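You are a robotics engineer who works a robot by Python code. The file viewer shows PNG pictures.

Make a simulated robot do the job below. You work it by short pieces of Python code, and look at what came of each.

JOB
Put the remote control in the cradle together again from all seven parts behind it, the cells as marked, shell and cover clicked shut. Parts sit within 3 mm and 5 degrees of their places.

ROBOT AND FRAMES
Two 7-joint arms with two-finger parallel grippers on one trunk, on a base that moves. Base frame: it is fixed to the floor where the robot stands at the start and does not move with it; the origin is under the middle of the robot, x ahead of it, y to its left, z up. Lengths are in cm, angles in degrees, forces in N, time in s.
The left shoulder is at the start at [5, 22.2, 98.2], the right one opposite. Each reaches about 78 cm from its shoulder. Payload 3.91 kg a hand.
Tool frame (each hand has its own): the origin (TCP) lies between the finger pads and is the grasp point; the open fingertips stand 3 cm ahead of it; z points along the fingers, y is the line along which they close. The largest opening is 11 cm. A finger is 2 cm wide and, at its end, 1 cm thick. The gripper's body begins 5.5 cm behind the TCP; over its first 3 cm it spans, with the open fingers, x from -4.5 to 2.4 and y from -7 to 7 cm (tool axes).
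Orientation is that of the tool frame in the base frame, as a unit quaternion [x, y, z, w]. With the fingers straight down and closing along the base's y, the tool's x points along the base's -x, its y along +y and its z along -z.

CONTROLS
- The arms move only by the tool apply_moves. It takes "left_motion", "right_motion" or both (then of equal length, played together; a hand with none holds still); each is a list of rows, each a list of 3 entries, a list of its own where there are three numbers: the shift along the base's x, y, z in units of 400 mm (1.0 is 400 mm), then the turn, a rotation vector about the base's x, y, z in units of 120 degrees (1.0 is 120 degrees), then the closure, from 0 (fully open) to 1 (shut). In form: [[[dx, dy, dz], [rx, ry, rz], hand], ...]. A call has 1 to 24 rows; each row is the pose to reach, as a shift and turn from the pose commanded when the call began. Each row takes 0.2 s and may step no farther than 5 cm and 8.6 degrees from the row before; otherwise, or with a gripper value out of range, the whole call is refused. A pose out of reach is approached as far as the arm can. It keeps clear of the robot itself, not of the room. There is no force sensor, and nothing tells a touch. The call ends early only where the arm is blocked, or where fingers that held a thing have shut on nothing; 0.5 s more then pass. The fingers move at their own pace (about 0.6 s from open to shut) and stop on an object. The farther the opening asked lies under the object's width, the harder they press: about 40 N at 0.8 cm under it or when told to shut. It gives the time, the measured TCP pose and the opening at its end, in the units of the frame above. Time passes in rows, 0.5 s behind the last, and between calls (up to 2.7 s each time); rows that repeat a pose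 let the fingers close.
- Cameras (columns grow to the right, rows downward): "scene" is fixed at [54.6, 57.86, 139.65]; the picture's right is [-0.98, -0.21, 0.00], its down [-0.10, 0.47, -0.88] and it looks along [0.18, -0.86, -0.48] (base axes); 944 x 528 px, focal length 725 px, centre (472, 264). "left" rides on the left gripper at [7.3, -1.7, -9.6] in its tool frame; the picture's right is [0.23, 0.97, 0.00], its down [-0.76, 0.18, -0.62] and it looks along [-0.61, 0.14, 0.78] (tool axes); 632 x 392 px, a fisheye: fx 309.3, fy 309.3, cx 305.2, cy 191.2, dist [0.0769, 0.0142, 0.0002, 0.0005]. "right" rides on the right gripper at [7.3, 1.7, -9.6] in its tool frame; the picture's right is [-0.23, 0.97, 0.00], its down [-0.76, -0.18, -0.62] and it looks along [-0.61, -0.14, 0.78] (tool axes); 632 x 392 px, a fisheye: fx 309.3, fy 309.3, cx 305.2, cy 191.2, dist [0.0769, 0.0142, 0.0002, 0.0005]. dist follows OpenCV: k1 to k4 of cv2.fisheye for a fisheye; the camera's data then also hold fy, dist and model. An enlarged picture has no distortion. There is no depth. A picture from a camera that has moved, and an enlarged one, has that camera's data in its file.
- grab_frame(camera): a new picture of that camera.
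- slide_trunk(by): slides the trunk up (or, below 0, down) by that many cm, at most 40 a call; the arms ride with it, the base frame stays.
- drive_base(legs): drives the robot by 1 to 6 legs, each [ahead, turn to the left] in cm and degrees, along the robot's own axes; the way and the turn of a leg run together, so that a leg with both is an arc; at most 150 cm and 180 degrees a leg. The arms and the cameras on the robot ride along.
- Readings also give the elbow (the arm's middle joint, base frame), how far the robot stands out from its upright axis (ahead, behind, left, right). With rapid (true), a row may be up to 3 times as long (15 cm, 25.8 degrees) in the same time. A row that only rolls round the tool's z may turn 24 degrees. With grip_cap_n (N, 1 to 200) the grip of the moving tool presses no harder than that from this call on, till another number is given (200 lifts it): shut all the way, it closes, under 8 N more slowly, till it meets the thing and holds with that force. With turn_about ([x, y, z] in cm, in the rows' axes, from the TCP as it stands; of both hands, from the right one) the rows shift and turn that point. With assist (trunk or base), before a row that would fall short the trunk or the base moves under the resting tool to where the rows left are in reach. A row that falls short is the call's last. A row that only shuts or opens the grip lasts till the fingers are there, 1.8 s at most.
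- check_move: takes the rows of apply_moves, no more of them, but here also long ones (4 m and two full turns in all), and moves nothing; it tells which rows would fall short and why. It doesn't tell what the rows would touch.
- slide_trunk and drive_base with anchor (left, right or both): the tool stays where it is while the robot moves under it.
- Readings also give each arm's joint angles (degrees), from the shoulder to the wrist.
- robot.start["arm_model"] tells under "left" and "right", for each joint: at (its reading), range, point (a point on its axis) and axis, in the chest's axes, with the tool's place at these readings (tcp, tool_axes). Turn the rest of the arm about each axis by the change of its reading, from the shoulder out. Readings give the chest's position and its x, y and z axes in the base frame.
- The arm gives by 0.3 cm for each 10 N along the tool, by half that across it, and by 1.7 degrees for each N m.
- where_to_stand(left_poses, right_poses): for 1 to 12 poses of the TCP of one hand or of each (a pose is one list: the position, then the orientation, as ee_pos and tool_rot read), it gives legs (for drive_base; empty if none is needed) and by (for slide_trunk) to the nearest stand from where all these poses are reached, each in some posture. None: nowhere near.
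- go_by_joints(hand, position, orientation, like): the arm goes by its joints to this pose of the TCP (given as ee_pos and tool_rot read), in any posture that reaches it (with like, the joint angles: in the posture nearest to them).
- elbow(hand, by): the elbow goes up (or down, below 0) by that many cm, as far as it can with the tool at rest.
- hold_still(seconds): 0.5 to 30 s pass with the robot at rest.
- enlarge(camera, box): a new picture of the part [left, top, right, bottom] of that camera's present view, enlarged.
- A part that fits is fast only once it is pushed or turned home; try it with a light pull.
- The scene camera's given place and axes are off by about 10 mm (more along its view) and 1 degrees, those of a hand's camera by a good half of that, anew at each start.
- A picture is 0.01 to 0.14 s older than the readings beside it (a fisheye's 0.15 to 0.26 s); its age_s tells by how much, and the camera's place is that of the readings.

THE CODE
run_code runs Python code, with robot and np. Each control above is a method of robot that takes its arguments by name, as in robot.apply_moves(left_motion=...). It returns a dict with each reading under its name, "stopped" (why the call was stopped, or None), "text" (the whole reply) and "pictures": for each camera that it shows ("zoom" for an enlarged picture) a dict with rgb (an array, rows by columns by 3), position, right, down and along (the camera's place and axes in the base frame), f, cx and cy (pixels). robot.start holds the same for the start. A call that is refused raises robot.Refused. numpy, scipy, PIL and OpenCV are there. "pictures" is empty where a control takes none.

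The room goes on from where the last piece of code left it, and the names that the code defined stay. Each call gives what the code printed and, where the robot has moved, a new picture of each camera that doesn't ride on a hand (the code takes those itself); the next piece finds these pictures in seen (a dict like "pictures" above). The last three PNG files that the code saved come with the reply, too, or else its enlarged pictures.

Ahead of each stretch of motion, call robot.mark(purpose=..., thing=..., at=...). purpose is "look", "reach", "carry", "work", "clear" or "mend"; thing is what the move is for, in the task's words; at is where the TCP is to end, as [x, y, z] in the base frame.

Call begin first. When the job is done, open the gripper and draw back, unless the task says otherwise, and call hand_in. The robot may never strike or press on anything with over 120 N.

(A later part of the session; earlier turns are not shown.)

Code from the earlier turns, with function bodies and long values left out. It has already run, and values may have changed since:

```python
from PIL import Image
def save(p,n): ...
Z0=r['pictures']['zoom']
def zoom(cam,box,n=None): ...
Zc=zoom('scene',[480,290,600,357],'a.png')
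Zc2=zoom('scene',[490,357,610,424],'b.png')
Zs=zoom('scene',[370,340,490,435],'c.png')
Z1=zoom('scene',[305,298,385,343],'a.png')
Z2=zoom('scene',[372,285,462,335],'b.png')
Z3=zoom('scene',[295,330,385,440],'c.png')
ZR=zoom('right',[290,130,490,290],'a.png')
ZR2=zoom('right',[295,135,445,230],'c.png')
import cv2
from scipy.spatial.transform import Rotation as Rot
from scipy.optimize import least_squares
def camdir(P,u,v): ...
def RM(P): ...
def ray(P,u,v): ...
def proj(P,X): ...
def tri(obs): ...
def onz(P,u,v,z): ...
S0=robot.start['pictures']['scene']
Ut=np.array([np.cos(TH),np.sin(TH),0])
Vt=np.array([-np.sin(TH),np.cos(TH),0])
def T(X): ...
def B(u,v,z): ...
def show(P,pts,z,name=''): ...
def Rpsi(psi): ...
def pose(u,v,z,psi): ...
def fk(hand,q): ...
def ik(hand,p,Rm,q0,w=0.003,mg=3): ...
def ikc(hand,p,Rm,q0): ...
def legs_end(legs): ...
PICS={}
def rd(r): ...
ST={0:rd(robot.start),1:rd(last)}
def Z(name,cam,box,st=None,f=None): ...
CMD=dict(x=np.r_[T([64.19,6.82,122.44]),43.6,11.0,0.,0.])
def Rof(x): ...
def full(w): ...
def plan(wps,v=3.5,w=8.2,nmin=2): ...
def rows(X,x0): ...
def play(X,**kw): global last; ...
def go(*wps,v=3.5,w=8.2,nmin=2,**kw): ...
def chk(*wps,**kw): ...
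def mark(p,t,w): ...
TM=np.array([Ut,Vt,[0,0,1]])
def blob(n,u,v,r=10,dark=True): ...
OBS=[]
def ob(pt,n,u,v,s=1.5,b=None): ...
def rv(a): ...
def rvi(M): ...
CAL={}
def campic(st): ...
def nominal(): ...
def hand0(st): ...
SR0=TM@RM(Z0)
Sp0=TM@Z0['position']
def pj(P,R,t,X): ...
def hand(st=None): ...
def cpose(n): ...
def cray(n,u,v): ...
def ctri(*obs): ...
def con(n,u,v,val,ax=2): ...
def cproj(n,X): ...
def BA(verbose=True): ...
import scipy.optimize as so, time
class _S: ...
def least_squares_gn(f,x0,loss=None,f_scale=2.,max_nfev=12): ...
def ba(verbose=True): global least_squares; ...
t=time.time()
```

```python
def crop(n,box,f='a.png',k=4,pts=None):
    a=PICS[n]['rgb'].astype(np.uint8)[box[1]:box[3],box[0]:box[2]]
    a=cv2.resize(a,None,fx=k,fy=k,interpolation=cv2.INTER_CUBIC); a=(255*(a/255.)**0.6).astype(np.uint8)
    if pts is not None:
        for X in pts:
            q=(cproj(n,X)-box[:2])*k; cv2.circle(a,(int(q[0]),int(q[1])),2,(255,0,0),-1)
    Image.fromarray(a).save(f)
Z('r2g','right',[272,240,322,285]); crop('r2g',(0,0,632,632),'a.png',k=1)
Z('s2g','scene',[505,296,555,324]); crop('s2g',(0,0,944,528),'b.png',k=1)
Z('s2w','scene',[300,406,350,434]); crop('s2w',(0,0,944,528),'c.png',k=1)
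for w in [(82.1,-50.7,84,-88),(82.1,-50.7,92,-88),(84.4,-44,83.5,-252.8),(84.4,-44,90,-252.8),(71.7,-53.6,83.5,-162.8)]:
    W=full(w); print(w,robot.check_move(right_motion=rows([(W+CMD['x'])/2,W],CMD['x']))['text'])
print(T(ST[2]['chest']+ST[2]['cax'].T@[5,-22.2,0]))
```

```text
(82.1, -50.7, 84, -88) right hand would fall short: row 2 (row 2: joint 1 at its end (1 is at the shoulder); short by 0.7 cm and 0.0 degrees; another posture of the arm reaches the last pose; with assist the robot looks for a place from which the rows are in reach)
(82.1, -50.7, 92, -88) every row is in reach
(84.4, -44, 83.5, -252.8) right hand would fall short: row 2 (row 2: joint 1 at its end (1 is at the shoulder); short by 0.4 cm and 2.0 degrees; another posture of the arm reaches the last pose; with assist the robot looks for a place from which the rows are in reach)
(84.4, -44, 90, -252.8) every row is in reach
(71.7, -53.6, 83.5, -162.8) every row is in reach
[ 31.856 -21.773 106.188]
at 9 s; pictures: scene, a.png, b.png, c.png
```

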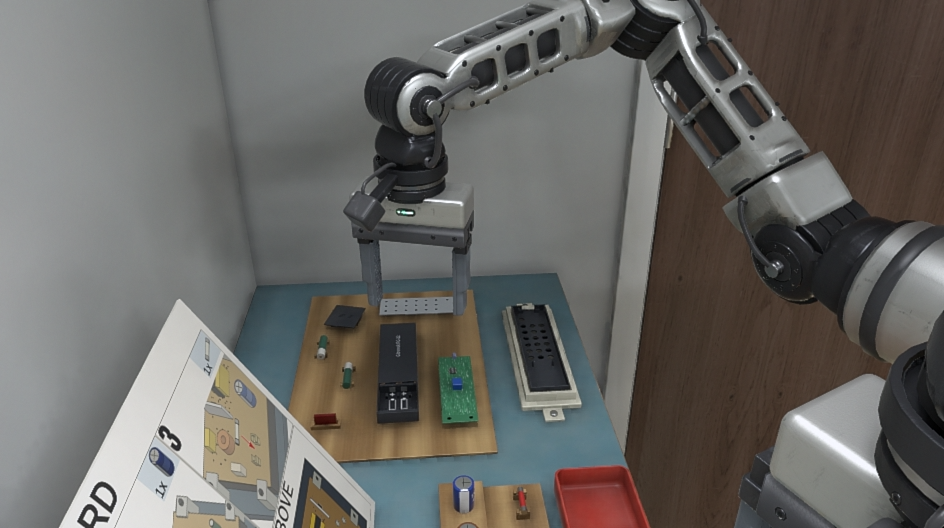

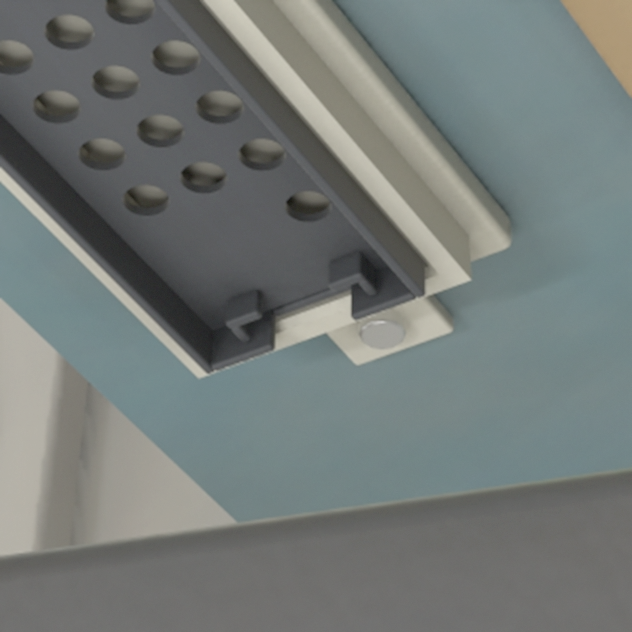

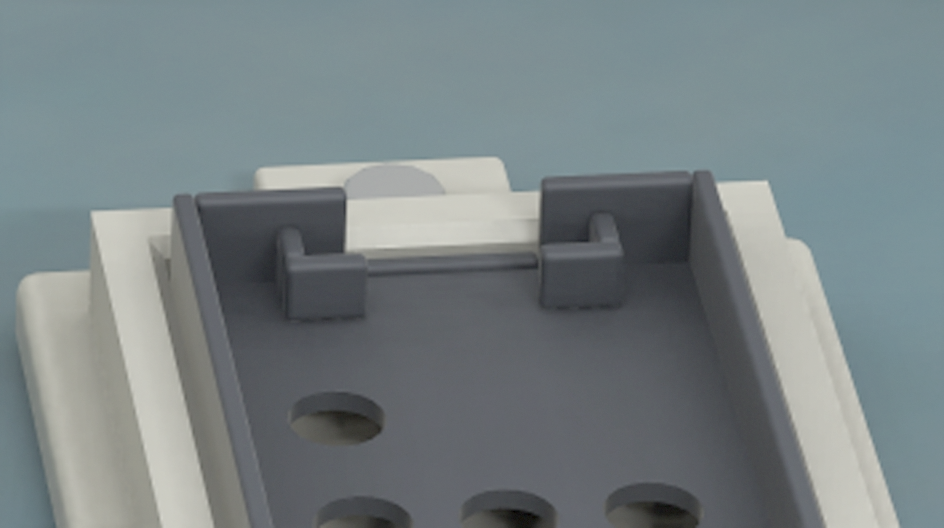

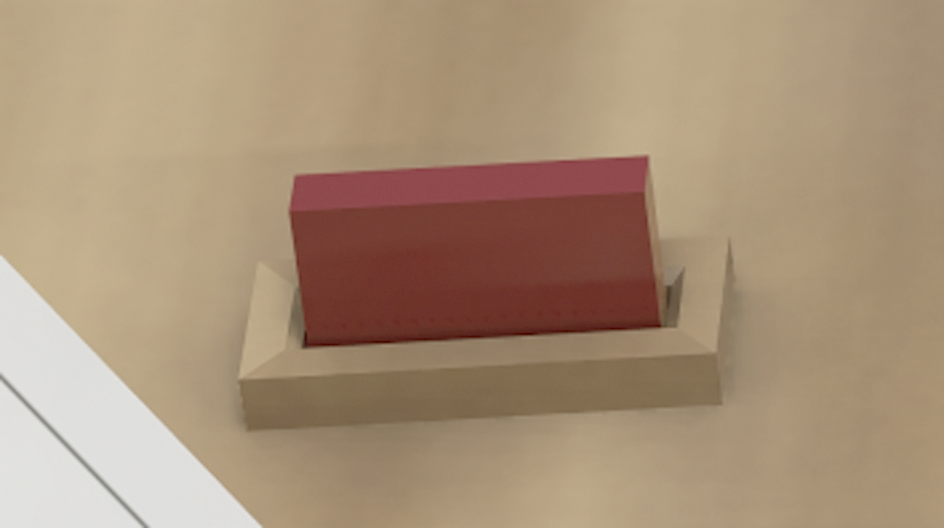

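```python
P2=[(82.6,-28.5,90,-162.8),(82.6,-28.5,84,-162.8),(55.3,-49.5,86,-162.8),(71.7,-53.6,83.5,-162.8),(55.3,-43,85.5,-72.8),(66.6,-33,84.5,-72.8),(74.3,-37.5,84,-72.8),(80.6,-37,83.4,-72.8),(55.2,-33,86,-72.8),(55.2,-33,92,-72.8),(84.4,-44,83.4,-252.8),(84.4,-44,90,-252.8),(82.1,-50.7,84,-88),(82.1,-50.7,90,-88)]
s=ST[2]; h0=np.degrees(np.arctan2(s['cax'][0,1],s['cax'][0,0]))
for legs,dz in (([[4,0]],0),([[3,8]],0),([[4,8]],0),([[3,8]],-5)):
    x,y,h=legs_end(legs); Rb=Rot.from_euler('z',h+h0,degrees=True); c=s['chest']+s['cax'].T@[x,y,dz]
    print(legs,dz,'base',T(c),'shoulder',T(c+Rb.apply([5,-22.2,0])),'left',T(c+Rb.apply([45.5,10.2,7.4])),'right',T(c+Rb.apply(s['cax']@(s['p']-s['chest']))))
    q=s['q'];out=[]
    for u,v,z,psi in P2:
        q,e=ik('right',Rb.inv().apply(B(u,v,z)-c),(Rb.inv()*Rpsi(psi)).as_matrix(),s['q']+[0,0,0,0,0,0,-88-psi],mg=3)
        out.append((int(q[0]),int(q[1]),int(q[3]),round(float(e),1)))
    print(out)
print('wall top notch L',ctri(('s2g',344,190),('r2g',355,317)),'R',ctri(('s2g',542,181),('r2g',273,349)))
print('corner L',ctri(('s2g',175,196),('r2g',424,296)),'R',ctri(('s2g',711,171),('r2g',208,373)))
print('bracket base L in',ctri(('s2g',365,317),('r2g',329,262)),'R in',ctri(('s2g',542,310),('r2g',261,289)))
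print('bracket base L out',ctri(('s2g',288,321),('r2g',361,250)),'R out',ctri(('s2g',622,306),('r2g',225,303)))
print('bracket top L in',ctri(('s2g',366,257),('r2g',330,283)),'R in',ctri(('s2g',541,249),('r2g',261,311)))
```

```text
[[4, 0]] 0 base [ 21.09   -2.332 106.19 ] shoulder [ 35.439 -19.995 106.19 ] left [ 57.311  27.033 113.59 ] right [ 74.508 -23.171 102.22 ]
[(-35, 126, 78, 0.0), (-44, 126, 78, 0.0), (29, 139, 113, 0.0), (4, 113, 72, 0.0), (22, 141, 125, 0.0), (0, 128, 117, 0.0), (-7, 117, 94, 0.0), (-33, 114, 76, 0.0), (13, 143, 140, 0.0), (37, 143, 139, 0.0), (-53, 115, 50, 0.0), (-41, 117, 51, 0.0), (-51, 110, 43, 0.0), (-38, 111, 43, 0.0)]
[[3, 8]] 0 base [ 20.093  -2.594 106.19 ] shoulder [ 36.76  -18.087 106.19 ] left [ 51.874  31.527 113.59 ] right [ 75.891 -15.795 102.22 ]
[(-17, 118, 81, 0.0), (-27, 114, 81, 0.0), (24, 143, 110, 0.0), (16, 117, 71, 0.0), (40, 143, 122, 1.1), (7, 133, 118, 0.0), (3, 122, 95, 0.0), (-8, 112, 78, 0.0), (42, 143, 140, 0.0), (72, 143, 139, 0.0), (-29, 103, 52, 0.0), (-15, 107, 52, 0.0), (-15, 99, 43, 0.0), (-7, 104, 43, 0.0)]
[[4, 8]] 0 base [ 20.955  -2.089 106.19 ] shoulder [ 37.622 -17.582 106.19 ] left [ 52.736  32.033 113.59 ] right [ 76.752 -15.29  102.22 ]
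[(-13, 118, 83, 0.0), (-22, 114, 83, 0.0), (18, 143, 110, 0.0), (18, 117, 72, 0.0), (13, 143, 121, 1.5), (8, 134, 119, 0.0), (4, 123, 96, 0.0), (-6, 113, 80, 0.0), (62, 143, 140, 0.0), (84, 143, 139, 0.0), (-19, 102, 54, 0.0), (-9, 108, 55, 0.0), (-9, 101, 45, 0.0), (-2, 106, 45, 0.0)]
[[3, 8]] -5 base [ 20.093  -2.594 101.19 ] shoulder [ 36.76  -18.087 101.19 ] left [ 51.874  31.527 108.59 ] right [ 75.891 -15.795  97.22 ]
[(-12, 121, 79, 0.0), (-18, 117, 81, 0.0), (106, 143, 109, 0.8), (21, 121, 71, 0.0), (107, 143, 122, 0.9), (15, 138, 118, 0.0), (9, 126, 95, 0.0), (-2, 116, 78, 0.0), (71, 143, 139, 0.0), (72, 143, 136, 0.0), (-17, 106, 52, 0.0), (-13, 111, 50, 0.0), (-7, 104, 43, 0.0), (-6, 107, 40, 0.0)]
wall top notch L (array([ 56.259, -50.243,  82.384]), array([0.018, 0.018])) R (array([ 54.423, -50.226,  82.443]), array([0.013, 0.013]))
corner L (array([ 57.804, -50.224,  82.438]), array([0.016, 0.016])) R (array([ 52.847, -50.336,  82.393]), array([0.002, 0.002]))
bracket base L in (array([ 56.139, -49.408,  81.555]), array([0., 0.])) R in (array([ 54.477, -49.592,  81.439]), array([0.004, 0.004]))
bracket base L out (array([ 56.845, -49.428,  81.528]), array([0.004, 0.004])) R out (array([ 53.758, -49.424,  81.59 ]), array([0.034, 0.034]))
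bracket top L in (array([ 56.179, -49.372,  82.176]), array([0.052, 0.052])) R in (array([ 54.542, -49.514,  82.111]), array([0.037, 0.037]))
at 9 s; pictures: none, as the robot has not moved
```

```python
S0['cam']='scene';S0['st']=0;PICS['S0']=S0
print('back corner',con('S0',257,286,79.9),'sheet foot',con('S0',375,501,79.9),'sheet top',con('S0',179,299,-17.5,1))
wp=[(79.5,-27.7,93,-140,4),(82.6,-28.5,87.3,-162.6,2.5)]
X=plan(wp); t=robot.check_move(right_motion=rows(X,CMD['x']))['text']; print(len(X),t)
if t.startswith('every'):
    play(X)
    R3=robot.grab_frame(camera='right')['pictures']['right']; save(R3,'a.png')
```

```text
back corner [ 97.27  -62.895  79.9  ] sheet foot [ 76.234 -16.807  79.9  ] sheet top [ 91.864 -17.5   105.532]
11 every row is in reach
st 3 n 11 cmd [  82.6  -28.5   87.3 -162.6    2.5    0.     0. ] 
   err [-0.    0.11 -0.05] rot [-0.13 -0.1  -0.04] op 2.42 q [-49.3 136.6   3.1  66.5 -34.   61.1  10.6] elbow [ 57. -33. 119.] chest z 106.2 t 12.2
at 12 s; pictures: scene, a.png
```

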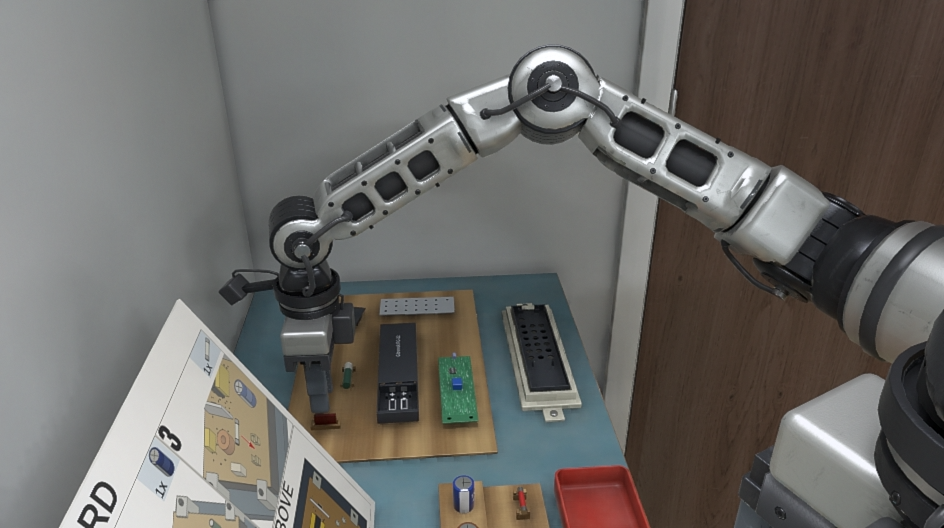

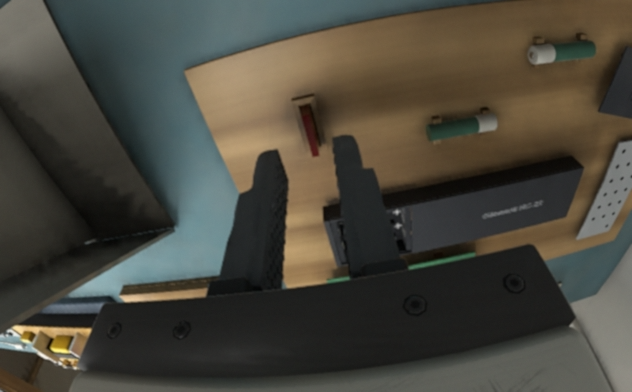

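```python
def G(n,f,g=0.65): Image.fromarray((255*(PICS[n]['rgb']/255.)**g).astype(np.uint8)).save(f)
Z('r3a','right',[250,88,365,195]);G('r3a','a.png')
Z('r3b','right',[520,130,632,250]);G('r3b','b.png')
Z('s3','scene',[285,385,365,432]);G('s3','c.png')
Z('r3c','right',[420,90,505,160]);Z('r3d','right',[520,20,632,125]);Z('r3e','right',[315,185,425,280])
```

```text
at 12 s; pictures: a.png, b.png, c.png
```

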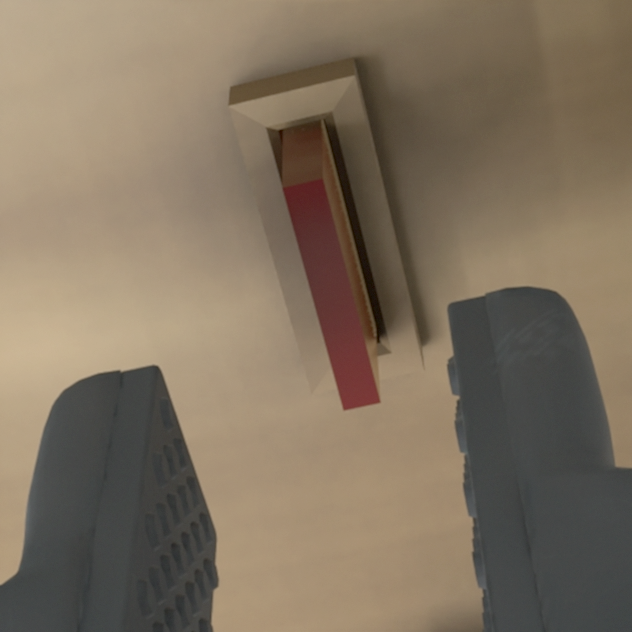

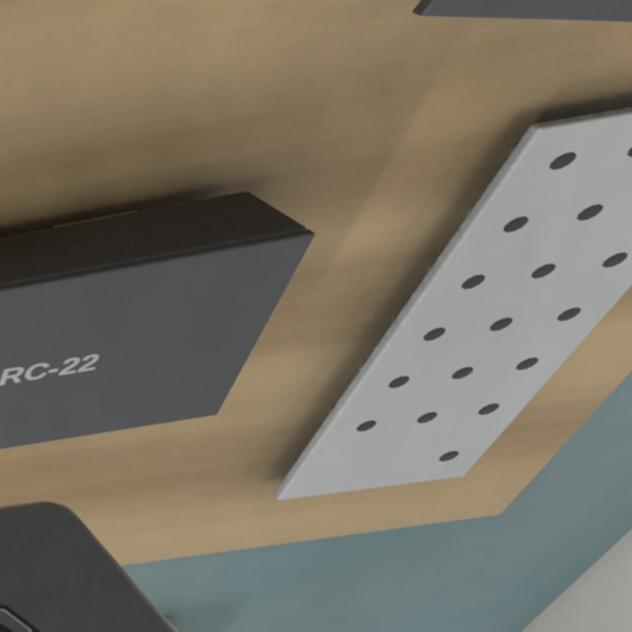

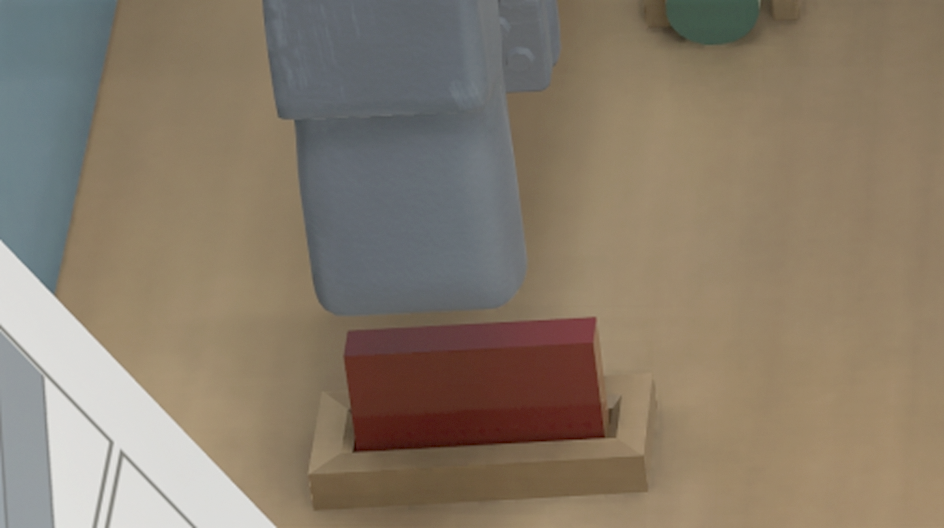

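```python
G('r3c','a.png');G('r3d','b.png');G('r3e','c.png')
```

```text
at 12 s; pictures: a.png, b.png, c.png
```

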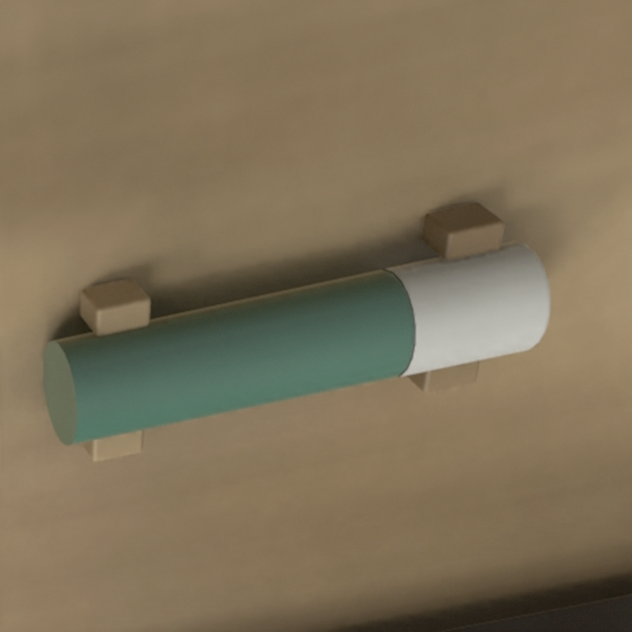

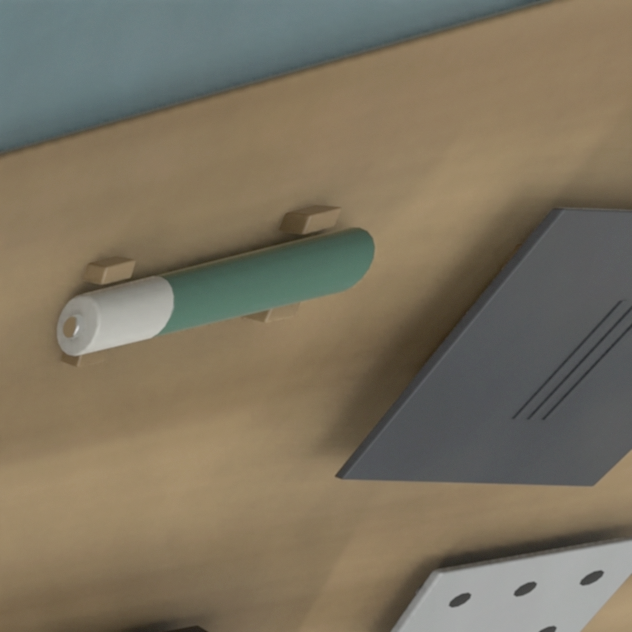

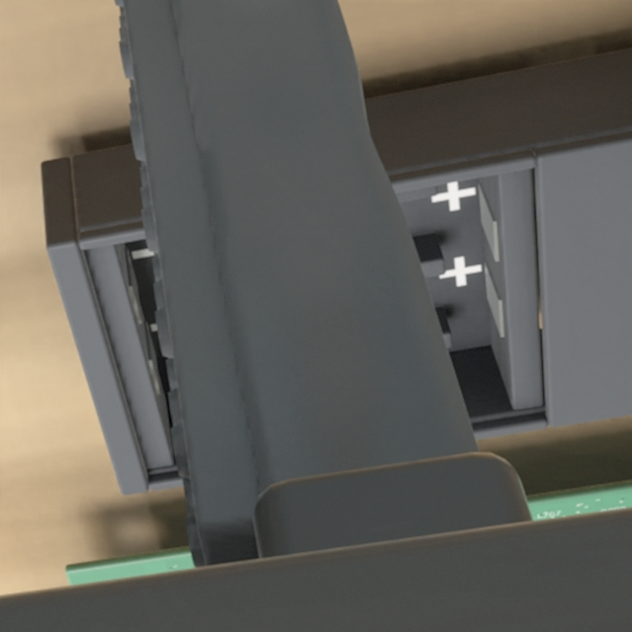

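```python
ob('w1','r3a',322.5,179);ob('w4','r3a',282.5,188.5);ob('w3','r3a',343,410);ob('w2','r3a',381,402.5)
ob('w1','s2w',295,175.5);ob('w2','s2w',648,155.5);ob('w3','s2w',645,192);ob('w4','s2w',290,212)
ob('m0','r3b',449,456,b=14);ob('m1a','r3b',488,409,b=14);ob('m1c','r3b',366,426,b=14);ob('m4c','r3b',473,282,b=16);ob('m6c','r3b',563,161,b=18)
ob('tc1','r3b',501,514);ob('sh1','r3b',315,234);ob('sh2','r3b',217,414)
ob('plus1','r3e',454,196);ob('plus2','r3e',461,272)
ob('cv3','r3d',343,478);ob('cv4','r3d',563,210);ob('cv2','r3d',594,486)
ob(('F',1,-1),'r3a',159,365,3);ob(('F',-1,-1),'r3a',217,533,4);ob(('F',1,1),'r3a',447,304,3)
ob(('F',-1,1),'s3',551,90,2)
ba()
def hp(st=None):
    R,t=hand(st); st=max(ST) if st is None else st
    e=rvi(R@(TM@Rof(ST[st]['cmd']).as_matrix()).T)
    print('\nhand',t.round(3),'tip',(t+3*R[:,2]).round(3),'minus cmd',(t-ST[st]['cmd'][:3]).round(3),'rot err',e.round(2))
hp(2);hp()
print('wall top notch L',ctri(('s2g',344,190),('r2g',355,317)),'R',ctri(('s2g',542,181),('r2g',273,349)))
zf=np.mean([CAL['X'][k][2] for k in ('h0','h1b','h1c','h5a','h5b')]);print(zf)
for n,(u,v) in dict(wallbaseL=(225,282),wallbaseM=(455,272),wallbaseR=(688,262),bLout=(288,321),bLin=(365,317),bRin=(542,310),bRout=(622,306)).items(): print(n,con('s2g',u,v,zf))
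for n,(u,v) in dict(Lback=(335,254),Rback=(570,243),Lside=(303,250),Rside=(596,241),Lside2=(300,229),Rside2=(590,214)).items(): print(n,con('s2g',u,v,zf+0.6))
print('holder',ctri(('s2w',239,380),('r3a',229,105)),ctri(('s2w',246,431),('r3a',231,86)))
```

```text
rms 0.44 g [ 0.282 -0.111  0.034  0.388 -0.179  1.259  0.696 -0.056  0.19  -0.082 -0.292  0.278  0.967  0.072  2.999] 
sd [0.081 0.093 0.087 0.047 0.04  0.066 0.022 0.016 0.056 0.037 0.043 0.059 0.007 0.011 0.05 ] pt sd [0.05  0.085 0.088] tsd [0.052 0.044 0.055]
bad []
0 [ 0.018 -0.006  0.014 -0.001 -0.022  0.005]
1 [-0.053  0.01   0.025 -0.016  0.042 -0.025]
2 [ 0.062 -0.017 -0.076 -0.018 -0.049 -0.025]
3 [-0.024  0.012  0.018  0.032  0.02   0.013]
cv1 [ 83.66 -53.92  81.44]; cv2 [ 79.27 -52.71  81.5 ]; cv3 [ 80.61 -47.64  81.47]; cv4 [ 85.01 -48.76  81.5 ]; h0 [ 56.61 -47.82  81.54]; h1b [ 55.28 -46.16  81.53]; h1c [ 53.97 -46.22  81.5 ]; h5a [ 56.51 -40.14  81.54]; h5b [ 55.21 -40.16  81.54]; m0 [ 67.09 -54.94  80.97]; m1a [ 68.79 -54.96  80.97]; m1c [ 68.82 -52.36  80.96]; m4c [ 73.33 -52.41  80.96]; m6a [ 76.31 -55.06  80.96]; m6c [ 76.33 -52.45  80.97]; pc1 [ 68.85 -39.68  81.48]; pc2 [ 64.6  -39.72  81.45]; ph1 [ 67.88 -27.48  81.5 ]; ph2 [ 65.28 -27.51  81.49]; plus1 [ 74.84 -33.09  80.92]; plus2 [ 73.39 -33.12  80.91]; sh1 [ 76.8  -46.96  82.29]; sh2 [ 71.83 -47.06  82.27]; tc1 [ 62.99 -58.75  80.27]; tc2 [ 87.96 -58.52  80.17]; w1 [ 83.93 -28.72  82.  ]; w2 [ 81.33 -28.76  81.99]; w3 [ 81.32 -28.34  81.99]; w4 [ 83.92 -28.32  81.99]; 
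hand [ 70.968 -24.983 102.09 ] tip [ 70.969 -24.983  99.09 ] minus cmd [-0.032  0.017  0.09 ] rot err [-0.   -0.02 -0.15]

hand [ 82.635 -28.42   87.292] tip [ 82.641 -28.425  84.292] minus cmd [ 0.035  0.08  -0.008] rot err [-0.09 -0.11 -0.07]
wall top notch L (array([ 56.257, -50.324,  82.354]), array([0.019, 0.019])) R (array([ 54.417, -50.307,  82.413]), array([0.013, 0.013]))
81.52922598327741
wallbaseL [ 57.346 -50.157  81.529]
wallbaseM [ 55.214 -50.173  81.529]
wallbaseR [ 53.048 -50.186  81.529]
bLout [ 56.85  -49.464  81.529]
bLin [ 56.139 -49.48   81.529]
bRin [ 54.506 -49.48   81.529]
bRout [ 53.766 -49.494  81.529]
Lback [ 56.414 -49.631  82.129]
Rback [ 54.246 -49.661  82.129]
Lside [ 56.697 -49.719  82.129]
Rside [ 54.004 -49.677  82.129]
Lside2 [ 56.68  -50.074  82.129]
Rside2 [ 53.992 -50.136  82.129]
holder (array([ 84.377, -27.871,  80.786]), array([0.003, 0.003])) (array([ 84.379, -27.874,  80.288]), array([0., 0.]))
at 12 s; pictures: none, as the robot has not moved
```

```python
def grip(op,cap=None,n=1):
    x=CMD['x'].copy(); x[4]=op
    return play([x]*n,**({} if cap is None else dict(grip_cap_n=cap)))
mark('reach','red window',(82.6,-28.6,84.3))
X=plan([(82.6,-28.6,84.3,-162.2,1.6)],v=1.5); x=X[-1].copy(); x[4]=0
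play(list(X)+[X[-1],x],grip_cap_n=15)
Z('r4a','right',[265,110,365,205]);G('r4a','a.png')
Z('s4','scene',[295,400,355,434]);G('s4','b.png')
```

```text
st 4 n 6 cmd [  82.6  -28.6   84.3 -162.2    0.     0.     0. ] 
   err [0.08 0.04 0.16] rot [-0.11  0.02  0.03] op 0.3 q [-53.7 136.    4.4  65.9 -33.9  57.9   9.9] elbow [ 58. -32. 117.] chest z 106.2 t 14.2
at 14 s; pictures: scene, a.png, b.png
```

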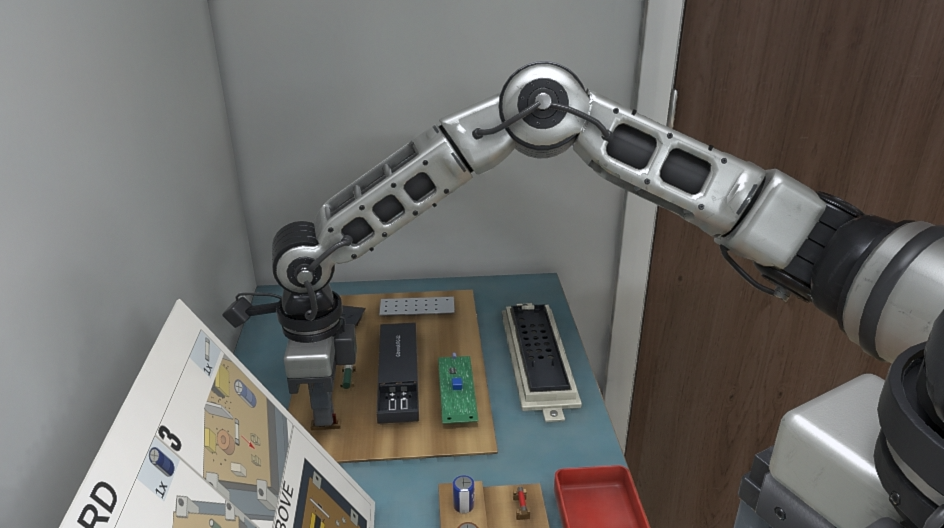

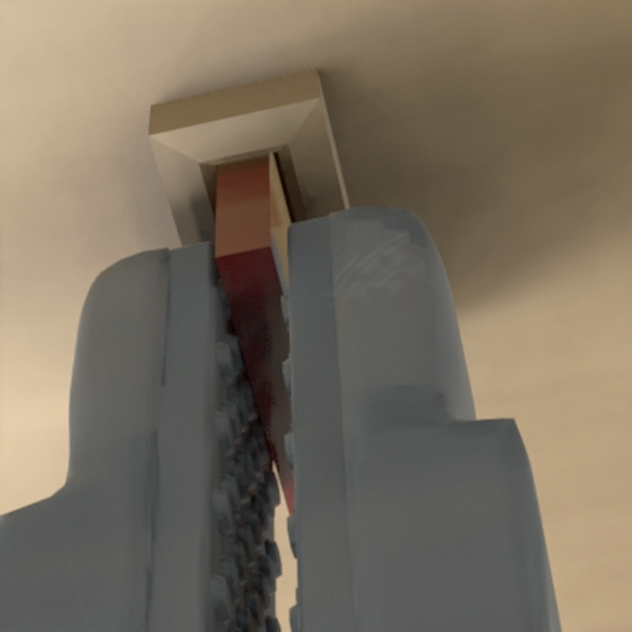

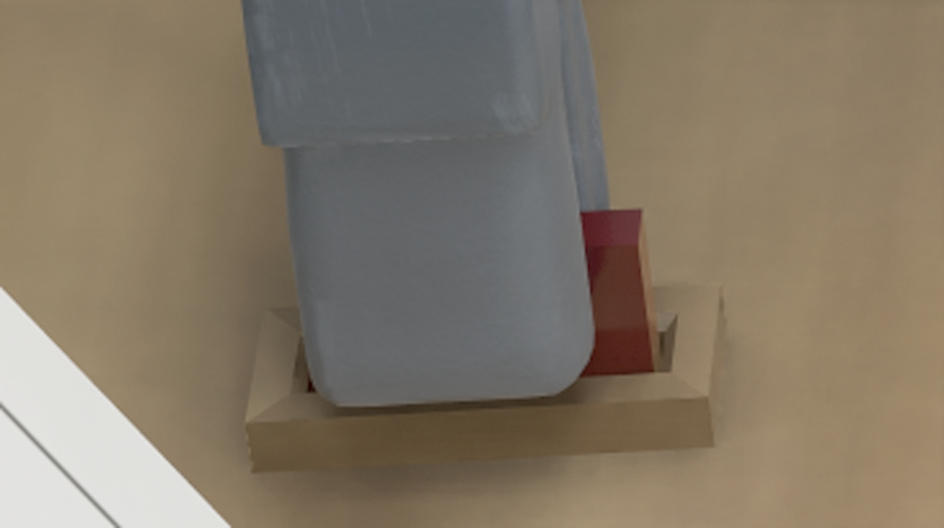

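```python
def safe(X,**kw):
    X=np.array(X); idx=np.unique(np.linspace(0,len(X)-1,min(24,len(X))).round().astype(int))
    t=robot.check_move(right_motion=rows(X[idx],CMD['x']))['text']
    if not t.startswith('every'): print(len(X),t); return False
    return play(X,**kw)
mark('carry','red window',(55.33,-49.9,85.7))
safe(plan([(82.6,-28.6,86.3),(79.5,-31,89.2),(58,-47.8,89.2),(55.31,-49.95,86.85)],v=3))
Z('r5a','right',[265,105,365,200]);G('r5a','a.png')
Z('s5','scene',[500,285,560,319]);G('s5','b.png')
Z('r5b','right',[130,110,300,240]);G('r5b','c.png')
```

```text
st 5 n 15 cmd [  55.31  -49.95   86.85 -162.2     0.      0.      0.  ] 
   err [-0.24  0.04 -0.22] rot [0.   0.   0.03] op 0.32 q [ 21.3 137.7 -75.4 111.  -47.9  43.2 -12.8] elbow [ 35. -44. 126.] chest z 106.22 t 17.6
at 18 s; pictures: scene, a.png, b.png, c.png
```

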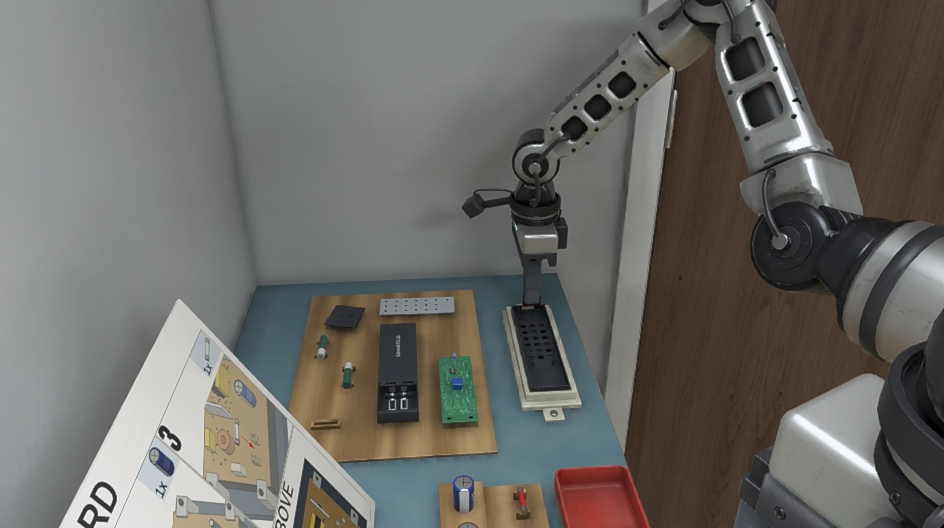

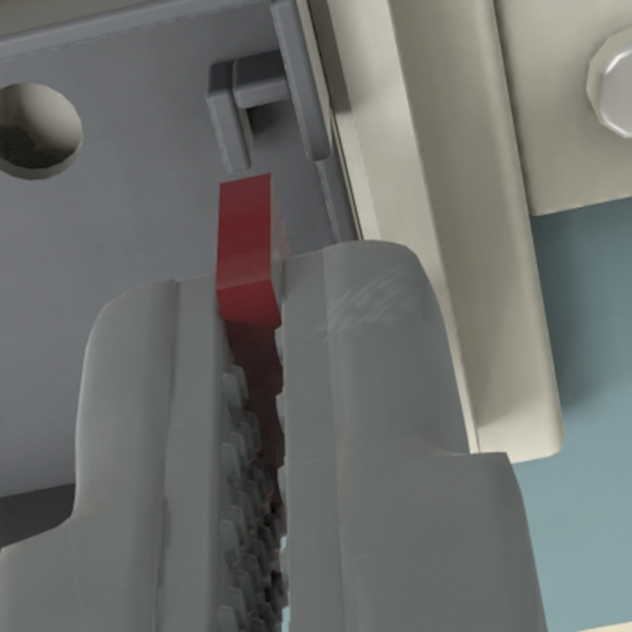

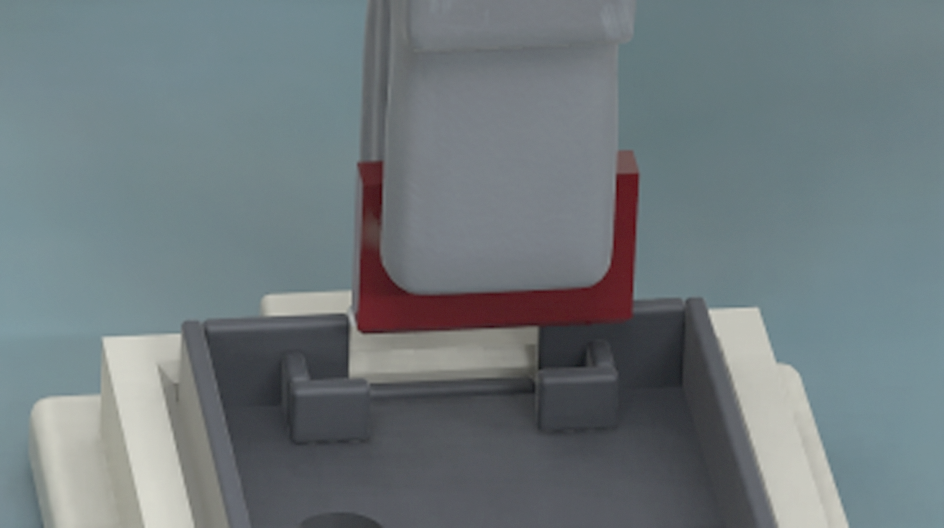

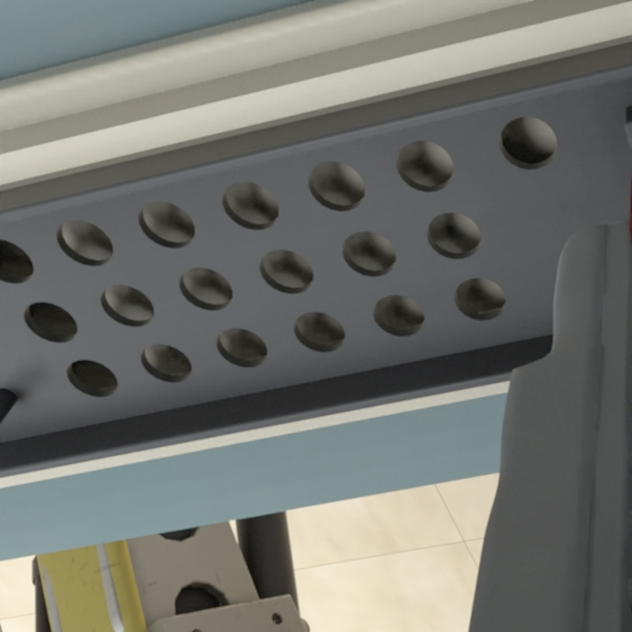

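```python
ob('h0','r5b',528.5,142);ob('h1b','r5b',454.5,235.5);ob('h1c','r5b',480,299);ob('h5a','r5b',85,242.5);ob('h5b','r5b',127.5,305)
ob('h1a','r5b',425.5,165.5);ob('h1a','Zc',340,285.5);ob('h1a','r2e',394,379.5)
ob('h5c','r5b',166,363);ob('h5c','Zc',539,473.5);ob('h5c','r2e',164.5,266)
ob('h6c','r5b',92.5,378);ob('h6c','r2e',125,225.5)
ob('h6b','r5b',51,322);ob('h6b','r2e',172,205)
ba();hp()
print('win bottom near +u',ctri(('r5a',220,183),('s5',359,333)),'top',ctri(('r5a',217,290),('s5',363,183)))
crop('r5a',(180,20,380,220),'a.png',k=4);crop('s5',(260,280,680,460),'b.png',k=3)
```

```text
rms 0.44 g [ 0.256 -0.032  0.085  0.389 -0.19   1.271  0.701 -0.055  0.145 -0.044 -0.277  0.266  0.968  0.081  2.999] 
sd [0.079 0.088 0.086 0.046 0.04  0.061 0.022 0.015 0.056 0.036 0.043 0.054 0.007 0.01  0.05 ] pt sd [0.044 0.082 0.087] tsd [0.075 0.036 0.054]
bad []
0 [-0.009 -0.037  0.002 -0.025  0.005 -0.015]
1 [-0.078  0.016  0.032  0.006  0.045 -0.028]
2 [ 0.067 -0.045 -0.111 -0.039 -0.075 -0.018]
3 [ 0.002 -0.019 -0.025  0.026  0.013  0.03 ]
5 [ 0.011  0.221  0.079  0.029 -0.     0.006]
cv1 [ 83.69 -54.    81.39]; cv2 [ 79.3  -52.8   81.44]; cv3 [ 80.64 -47.72  81.41]; cv4 [ 85.04 -48.84  81.45]; h0 [ 56.58 -47.91  81.48]; h1a [ 56.56 -46.23  81.46]; h1b [ 55.25 -46.24  81.47]; h1c [ 53.96 -46.25  81.47]; h5a [ 56.47 -40.26  81.43]; h5b [ 55.17 -40.28  81.44]; h5c [ 53.87 -40.29  81.44]; h6b [ 55.13 -38.77  81.41]; h6c [ 53.82 -38.78  81.4 ]; m0 [ 67.09 -55.03  80.91]; m1a [ 68.8  -55.05  80.91]; m1c [ 68.83 -52.45  80.91]; m4c [ 73.34 -52.5   80.91]; m6a [ 76.32 -55.15  80.9 ]; m6c [ 76.35 -52.53  80.91]; pc1 [ 68.85 -39.75  81.42]; pc2 [ 64.59 -39.79  81.39]; ph1 [ 67.88 -27.51  81.45]; ph2 [ 65.27 -27.54  81.44]; plus1 [ 74.85 -33.13  80.87]; plus2 [ 73.4  -33.16  80.87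]; sh1 [ 76.82 -47.03  82.24]; sh2 [ 71.84 -47.13  82.22]; tc1 [ 62.98 -58.85  80.21]; tc2 [ 88.01 -58.61  80.11]; w1 [ 83.96 -28.74  81.96]; w2 [ 81.35 -28.78  81.95]; w3 [ 81.34 -28.37  81.95]; w4 [ 83.95 -28.34  81.95]; 
hand [ 55.167 -49.7    86.666] tip [ 55.167 -49.701  83.666] minus cmd [-0.143  0.25  -0.184] rot err [-0.02  0.01  0.05]
win bottom near +u (array([ 56.297, -49.5  ,  82.685]), array([0.052, 0.052])) top (array([ 56.312, -49.504,  84.334]), array([0.055, 0.055]))
at 18 s; pictures: a.png, b.png
```

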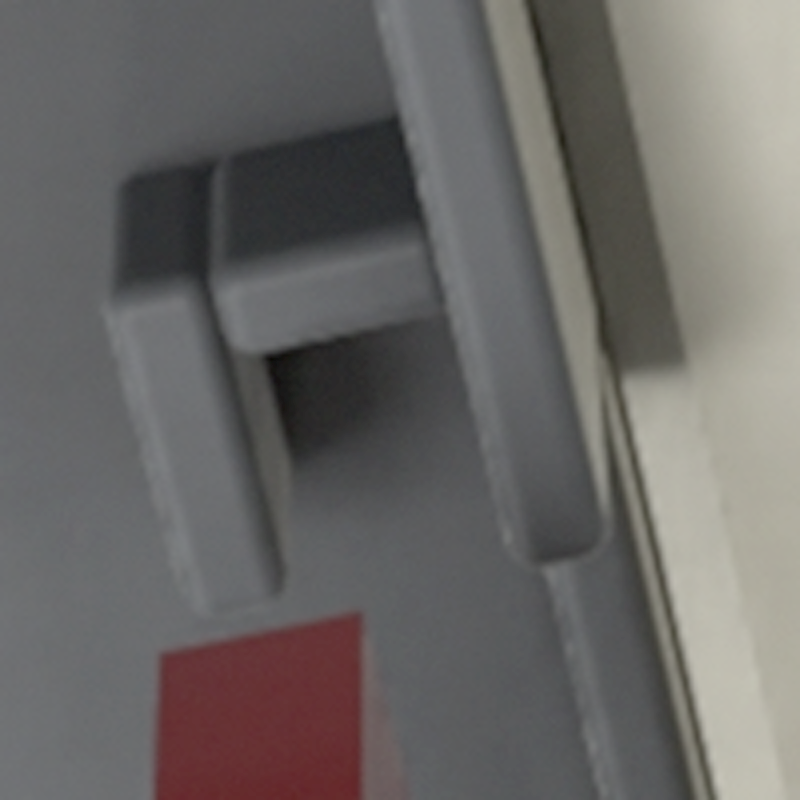

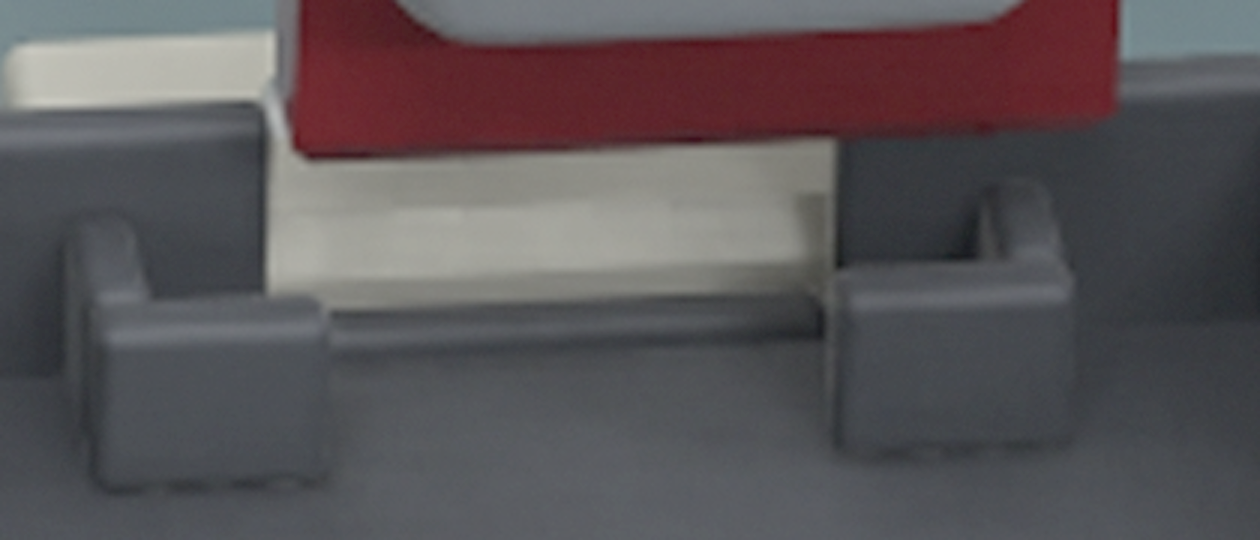

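```python
a=zoom('right',[265,105,365,200]); b=zoom('scene',[500,285,560,319])
print(a['position'],PICS['r5a']['position'],ST[5]['p'],np.abs(a['rgb'].astype(float)-PICS['r5a']['rgb']).mean(),np.abs(b['rgb'].astype(float)-PICS['s5']['rgb']).mean())
for st in ST:
    p=campic(st); s=ST[st]; pp,RR,_=fk('right',s['q'])
    print(st,s['R'].inv().apply(p['position']-s['p']),'fk-reading',T(s['chest']+s['cax'].T@pp-s['p']),s['chest'])
save(a,'a.png');save(b,'b.png')
```

```text
[ 74.9  -30.79  96.12] [ 74.9  -30.79  96.12] [ 67.37 -31.39  86.63] 9.76167180740266 0.7993868772470467
0 [ 7.2   1.67 -9.63] fk-reading [0.038 0.009 0.135] [ 0.03  0.04 98.24]
1 [ 7.169  1.731 -9.56 ] fk-reading [-0.084  0.007  0.061] [ 17.95   1.26 106.22]
2 [ 7.181  1.694 -9.49 ] fk-reading [ 0.036 -0.055 -0.072] [ 17.94   1.25 106.19]
3 [ 7.302  1.786 -9.614] fk-reading [ 0.02  -0.079  0.118] [ 17.94   1.25 106.2 ]
4 [ 7.149  1.721 -9.549] fk-reading [ 0.01   0.039 -0.017] [ 17.94   1.25 106.2 ]
5 [ 7.352  1.735 -9.49 ] fk-reading [ 0.003 -0.042  0.003] [ 17.94   1.24 106.22]
at 18 s; pictures: a.png, b.png
```

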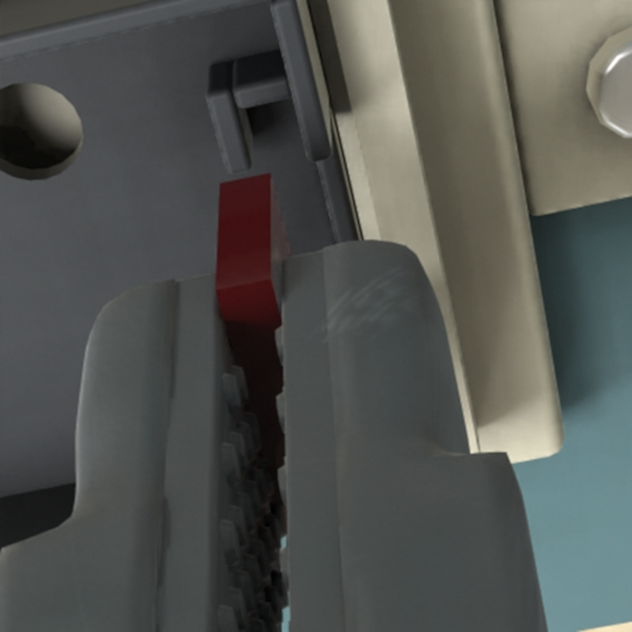

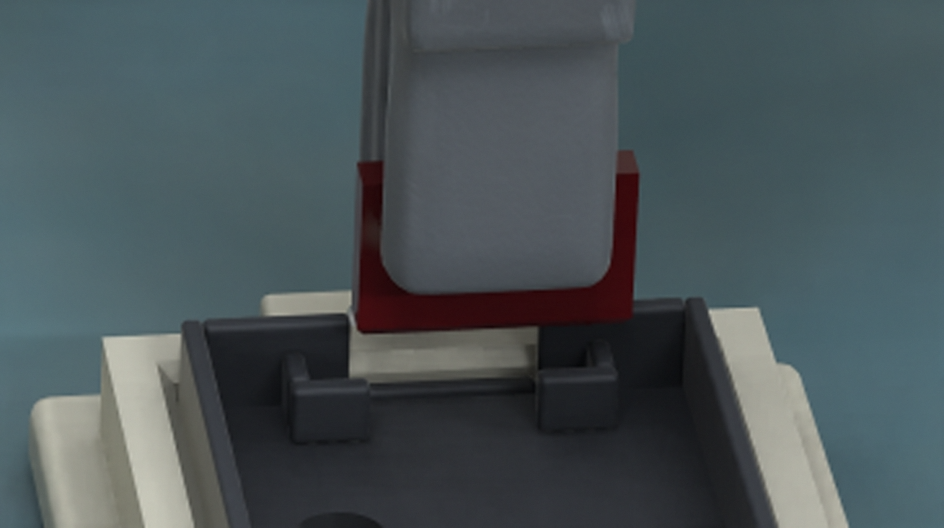

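```python
LEVEL=[['h0','h1a','h1b','h1c','h5a','h5b','h5c','h6b','h6c'],['m0','m1a','m1c','m4c','m6a','m6c'],['tc1','tc2'],['pc1','pc2','ph1','ph2']]
def ba(verbose=False):
    nominal()
    names=sorted({o[0] for o in OBS if isinstance(o[0],str) and sum(1 for a in OBS if a[0]==o[0])>1})
    ix={n:i for i,n in enumerate(names)}
    sts=sorted({PICS[o[1]]['st'] for o in OBS})
    H0={s:hand0(s) for s in sts}
    X0=np.array([ctri(*[o[1:4] for o in OBS if o[0]==n])[0] for n in names])
    g0=np.r_[np.zeros(12),1,0,3]; gs=np.r_[1.3,1.3,1.3,1,1,1,.6,.6,.6,.6,.6,.6,.1,.1,.05]
    x0=np.r_[CAL.get('g',g0),np.ravel([CAL['dh'].get(s,np.zeros(6)) for s in sts]),X0.ravel()]; k=15+6*len(sts)
    O=[o for o in OBS if not isinstance(o[0],str) or o[0] in names]
    byp={}
    for i,o in enumerate(O): byp.setdefault(o[1],[]).append(i)
    UV=np.array([o[2:4] for o in O],float); SG=np.array([o[4] for o in O])[:,None]
    pi=np.array([ix[o[0]] if isinstance(o[0],str) else 0 for o in O]); Fi=[i for i,o in enumerate(O) if not isinstance(o[0],str)]
    def f(x):
        g=x[:15]; dh=x[15:k].reshape(-1,6); X=x[k:].reshape(-1,3)
        H={s:(rv(dh[i,3:])@H0[s][0],H0[s][1]+dh[i,:3]) for i,s in enumerate(sts)}
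        Rm=rv(g[9:12])@CAL['nR']; tm=CAL['nt']+g[6:9]
        C={s:(H[s][0]@Rm,H[s][1]+H[s][0]@tm) for s in sts}; Sc=(rv(g[3:6])@SR0,Sp0+g[:3])
        Y=X[pi]
        for i in Fi:
            pt=O[i][0]; s=PICS[O[i][1]]['st']; Y[i]=H[s][1]+H[s][0]@np.array([pt[1]*g[12],pt[2]*(ST[s]['op']/2+g[13]),g[14]])
        res=np.zeros_like(UV)
        for n,ii in byp.items():
            P=PICS[n]; res[ii]=pj(P,*(Sc if P['cam']=='scene' else C[P['st']]),Y[ii])
        lv=np.concatenate([(lambda z:(z-z.mean())/0.02)(X[[ix[n] for n in L if n in ix],2]) for L in LEVEL])
        return np.r_[((res-UV)/SG).ravel(),(g-g0)/gs,(dh/np.r_[.12,.12,.12,.2,.2,.2]).ravel(),lv]
    s=least_squares_gn(f,x0)
    CAL['g']=s.x[:15]; CAL['dh']={st:s.x[15+6*i:21+6*i] for i,st in enumerate(sts)}; CAL['X']=dict(zip(names,s.x[k:].reshape(-1,3)))
    r=s.fun[:2*len(O)].reshape(-1,2)
    print('rms',np.sqrt((r**2).mean()).round(2),'g',CAL['g'])
    print('bad',[(o[0],o[1],(a*o[4]).round(1).tolist()) for o,a in zip(O,r) if np.abs(a).max()>2])
    for st in sts[-6:]: print(st,CAL['dh'][st])
    if verbose:
        for n in (names if verbose is True else verbose): print(n,CAL['X'][n].round(2),end='; ')
ob('w5b','r5a',220.3,183.3);ob('w5b','s5',359,333);ob('w5t','r5a',217,290);ob('w5t','s5',363,183,3)
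ob('brk','r5a',207,96,2.5);ob('brk','s5',293,393,2.5)
ob('brk2','r5a',228,173,2.5);ob('brk2','s5',369,390,2.5)
ba(True);hp()
```

```text
rms 0.49 g [ 0.214 -0.094 -0.005  0.382 -0.193  1.294  0.686 -0.058  0.141 -0.029 -0.212  0.23   0.967  0.079  2.999]
bad [('w5b', 'r5a', [0.8, 3.2]), ('w5b', 's5', [-4.2, 1.5])]
0 [-0.012 -0.08   0.043  0.018 -0.    -0.037]
1 [-0.093  0.028 -0.013  0.014  0.008 -0.05 ]
2 [ 0.048 -0.05  -0.173 -0.14  -0.089 -0.035]
3 [-0.017 -0.029 -0.058  0.041  0.094  0.057]
5 [ 0.068  0.148  0.233  0.031 -0.211 -0.14 ]
brk [ 56.82 -49.54  82.03]; brk2 [ 56.11 -49.54  82.02]; cv1 [ 83.69 -54.02  81.35]; cv2 [ 79.29 -52.82  81.39]; cv3 [ 80.63 -47.73  81.37]; cv4 [ 85.03 -48.85  81.4 ]; h0 [ 56.58 -47.94  81.43]; h1a [ 56.56 -46.24  81.43]; h1b [ 55.25 -46.25  81.43]; h1c [ 53.96 -46.26  81.44]; h5a [ 56.49 -40.22  81.44]; h5b [ 55.19 -40.25  81.44]; h5c [ 53.89 -40.26  81.44]; h6b [ 55.16 -38.74  81.44]; h6c [ 53.86 -38.75  81.43]; m0 [ 67.09 -55.06  80.86]; m1a [ 68.8  -55.08  80.86]; m1c [ 68.82 -52.47  80.86]; m4c [ 73.34 -52.52  80.86]; m6a [ 76.32 -55.16  80.86]; m6c [ 76.35 -52.55  80.86]; pc1 [ 68.84 -39.76  81.39]; pc2 [ 64.58 -39.78  81.38]; ph1 [ 67.87 -27.53  81.39]; ph2 [ 65.26 -27.57  81.39]; plus1 [ 74.83 -33.14  80.84]; plus2 [ 73.39 -33.17  80.83]; sh1 [ 76.81 -47.04  82.19]; sh2 [ 71.83 -47.15  82.18]; tc1 [ 62.98 -58.88  80.15]; tc2 [ 87.97 -58.53  80.15]; w1 [ 83.93 -28.75  81.93]; w2 [ 81.33 -28.79  81.92]; w3 [ 81.32 -28.37  81.92]; w4 [ 83.92 -28.35  81.92]; w5b [ 56.29 -49.54  82.64]; w5t [ 56.31 -49.54  84.28]; 
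hand [ 55.224 -49.773  86.82 ] tip [ 55.235 -49.774  83.82 ] minus cmd [-0.086  0.177 -0.03 ] rot err [-0.02 -0.2  -0.1 ]
at 18 s; pictures: none, as the robot has not moved
```

```python
zf=81.435
def c5(u,v,z): return con('r5a',180+u/4,20+v/4,z)
print('wall inner top',c5(405,150,zf+.85),c5(502,520,zf+.85),'wall outer top',c5(500,100,zf+.85),c5(598,480,zf+.85))
print('sill inner',c5(548,580,zf+.1),c5(600,790,zf+.1))
print('bracket inner foot',c5(272,365,zf),c5(293,465,zf),'inner top',c5(283,585,zf+.55),'outer top',c5(104,310,zf+.55),c5(185,600,zf+.55))
print('side inner top',c5(260,355,zf+.55),c5(430,315,zf+.55),'side outer foot',c5(240,152,zf),c5(395,118,zf))
print('win bottom',con('r5a',220.3,183.3,82.64),con('r5a',270.5,173,82.64),'top',con('r5a',217,290,84.28),con('r5a',272,277,84.28))
def s5(u,v,val): return con('s5',260+u/3,280+v/3,val,1)
print('win',s5(294,157,-49.54),s5(1118,120,-49.54)); print('brk outer',s5(92,480,-49.52),s5(1072,430,-49.52),'inner',s5(330,470,-49.52),s5(835,440,-49.52))
print('side inner',s5(135,240,-50.1),s5(985,200,-50.1))
R,t=hand(5)
for uv in [(220.3,183.3),(217,290)]:
    o,d=cray('r5a',*uv); o=R.T@(o-t); d=R.T@d; print([ (o+d*(x-o[0])/d[0]).round(2) for x in (1.3,1.2,1.1)])
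```

```text
wall inner top [ 57.088 -50.211  82.285] [ 56.279 -50.232  82.285] wall outer top [ 57.146 -50.411  82.285] [ 56.322 -50.437  82.285]
sill inner [ 55.755 -50.238  81.535] [ 55.242 -50.246  81.535]
bracket inner foot [ 56.319 -49.766  81.435] [ 56.087 -49.758  81.435] inner top [ 56.091 -49.738  81.985] outer top [ 56.762 -49.523  81.985] [ 56.103 -49.533  81.985]
side inner top [ 56.597 -49.807  81.985] [ 56.605 -50.16   81.985] side outer foot [ 56.793 -49.808  81.435] [ 56.793 -50.135  81.435]
win bottom [ 56.323 -49.545  82.64 ] [ 56.321 -49.951  82.64 ] top [ 56.318 -49.541  84.28 ] [ 56.334 -49.952  84.28 ]
win [ 56.263 -49.54   82.662] [ 53.667 -49.54   82.68 ]
brk outer [ 56.868 -49.52   81.5  ] [ 53.766 -49.52   81.542] inner [ 56.116 -49.52   81.502] [ 54.517 -49.52   81.54 ]
side inner [ 56.675 -50.1    82.014] [ 53.977 -50.1    82.04 ]
[array([ 1.3 , -0.16,  3.76]), array([ 1.2 , -0.19,  3.96]), array([ 1.1 , -0.22,  4.16])]
[array([ 1.3 , -0.16,  2.17]), array([ 1.2 , -0.19,  2.35]), array([ 1.1 , -0.22,  2.52])]
at 18 s; pictures: none, as the robot has not moved
```

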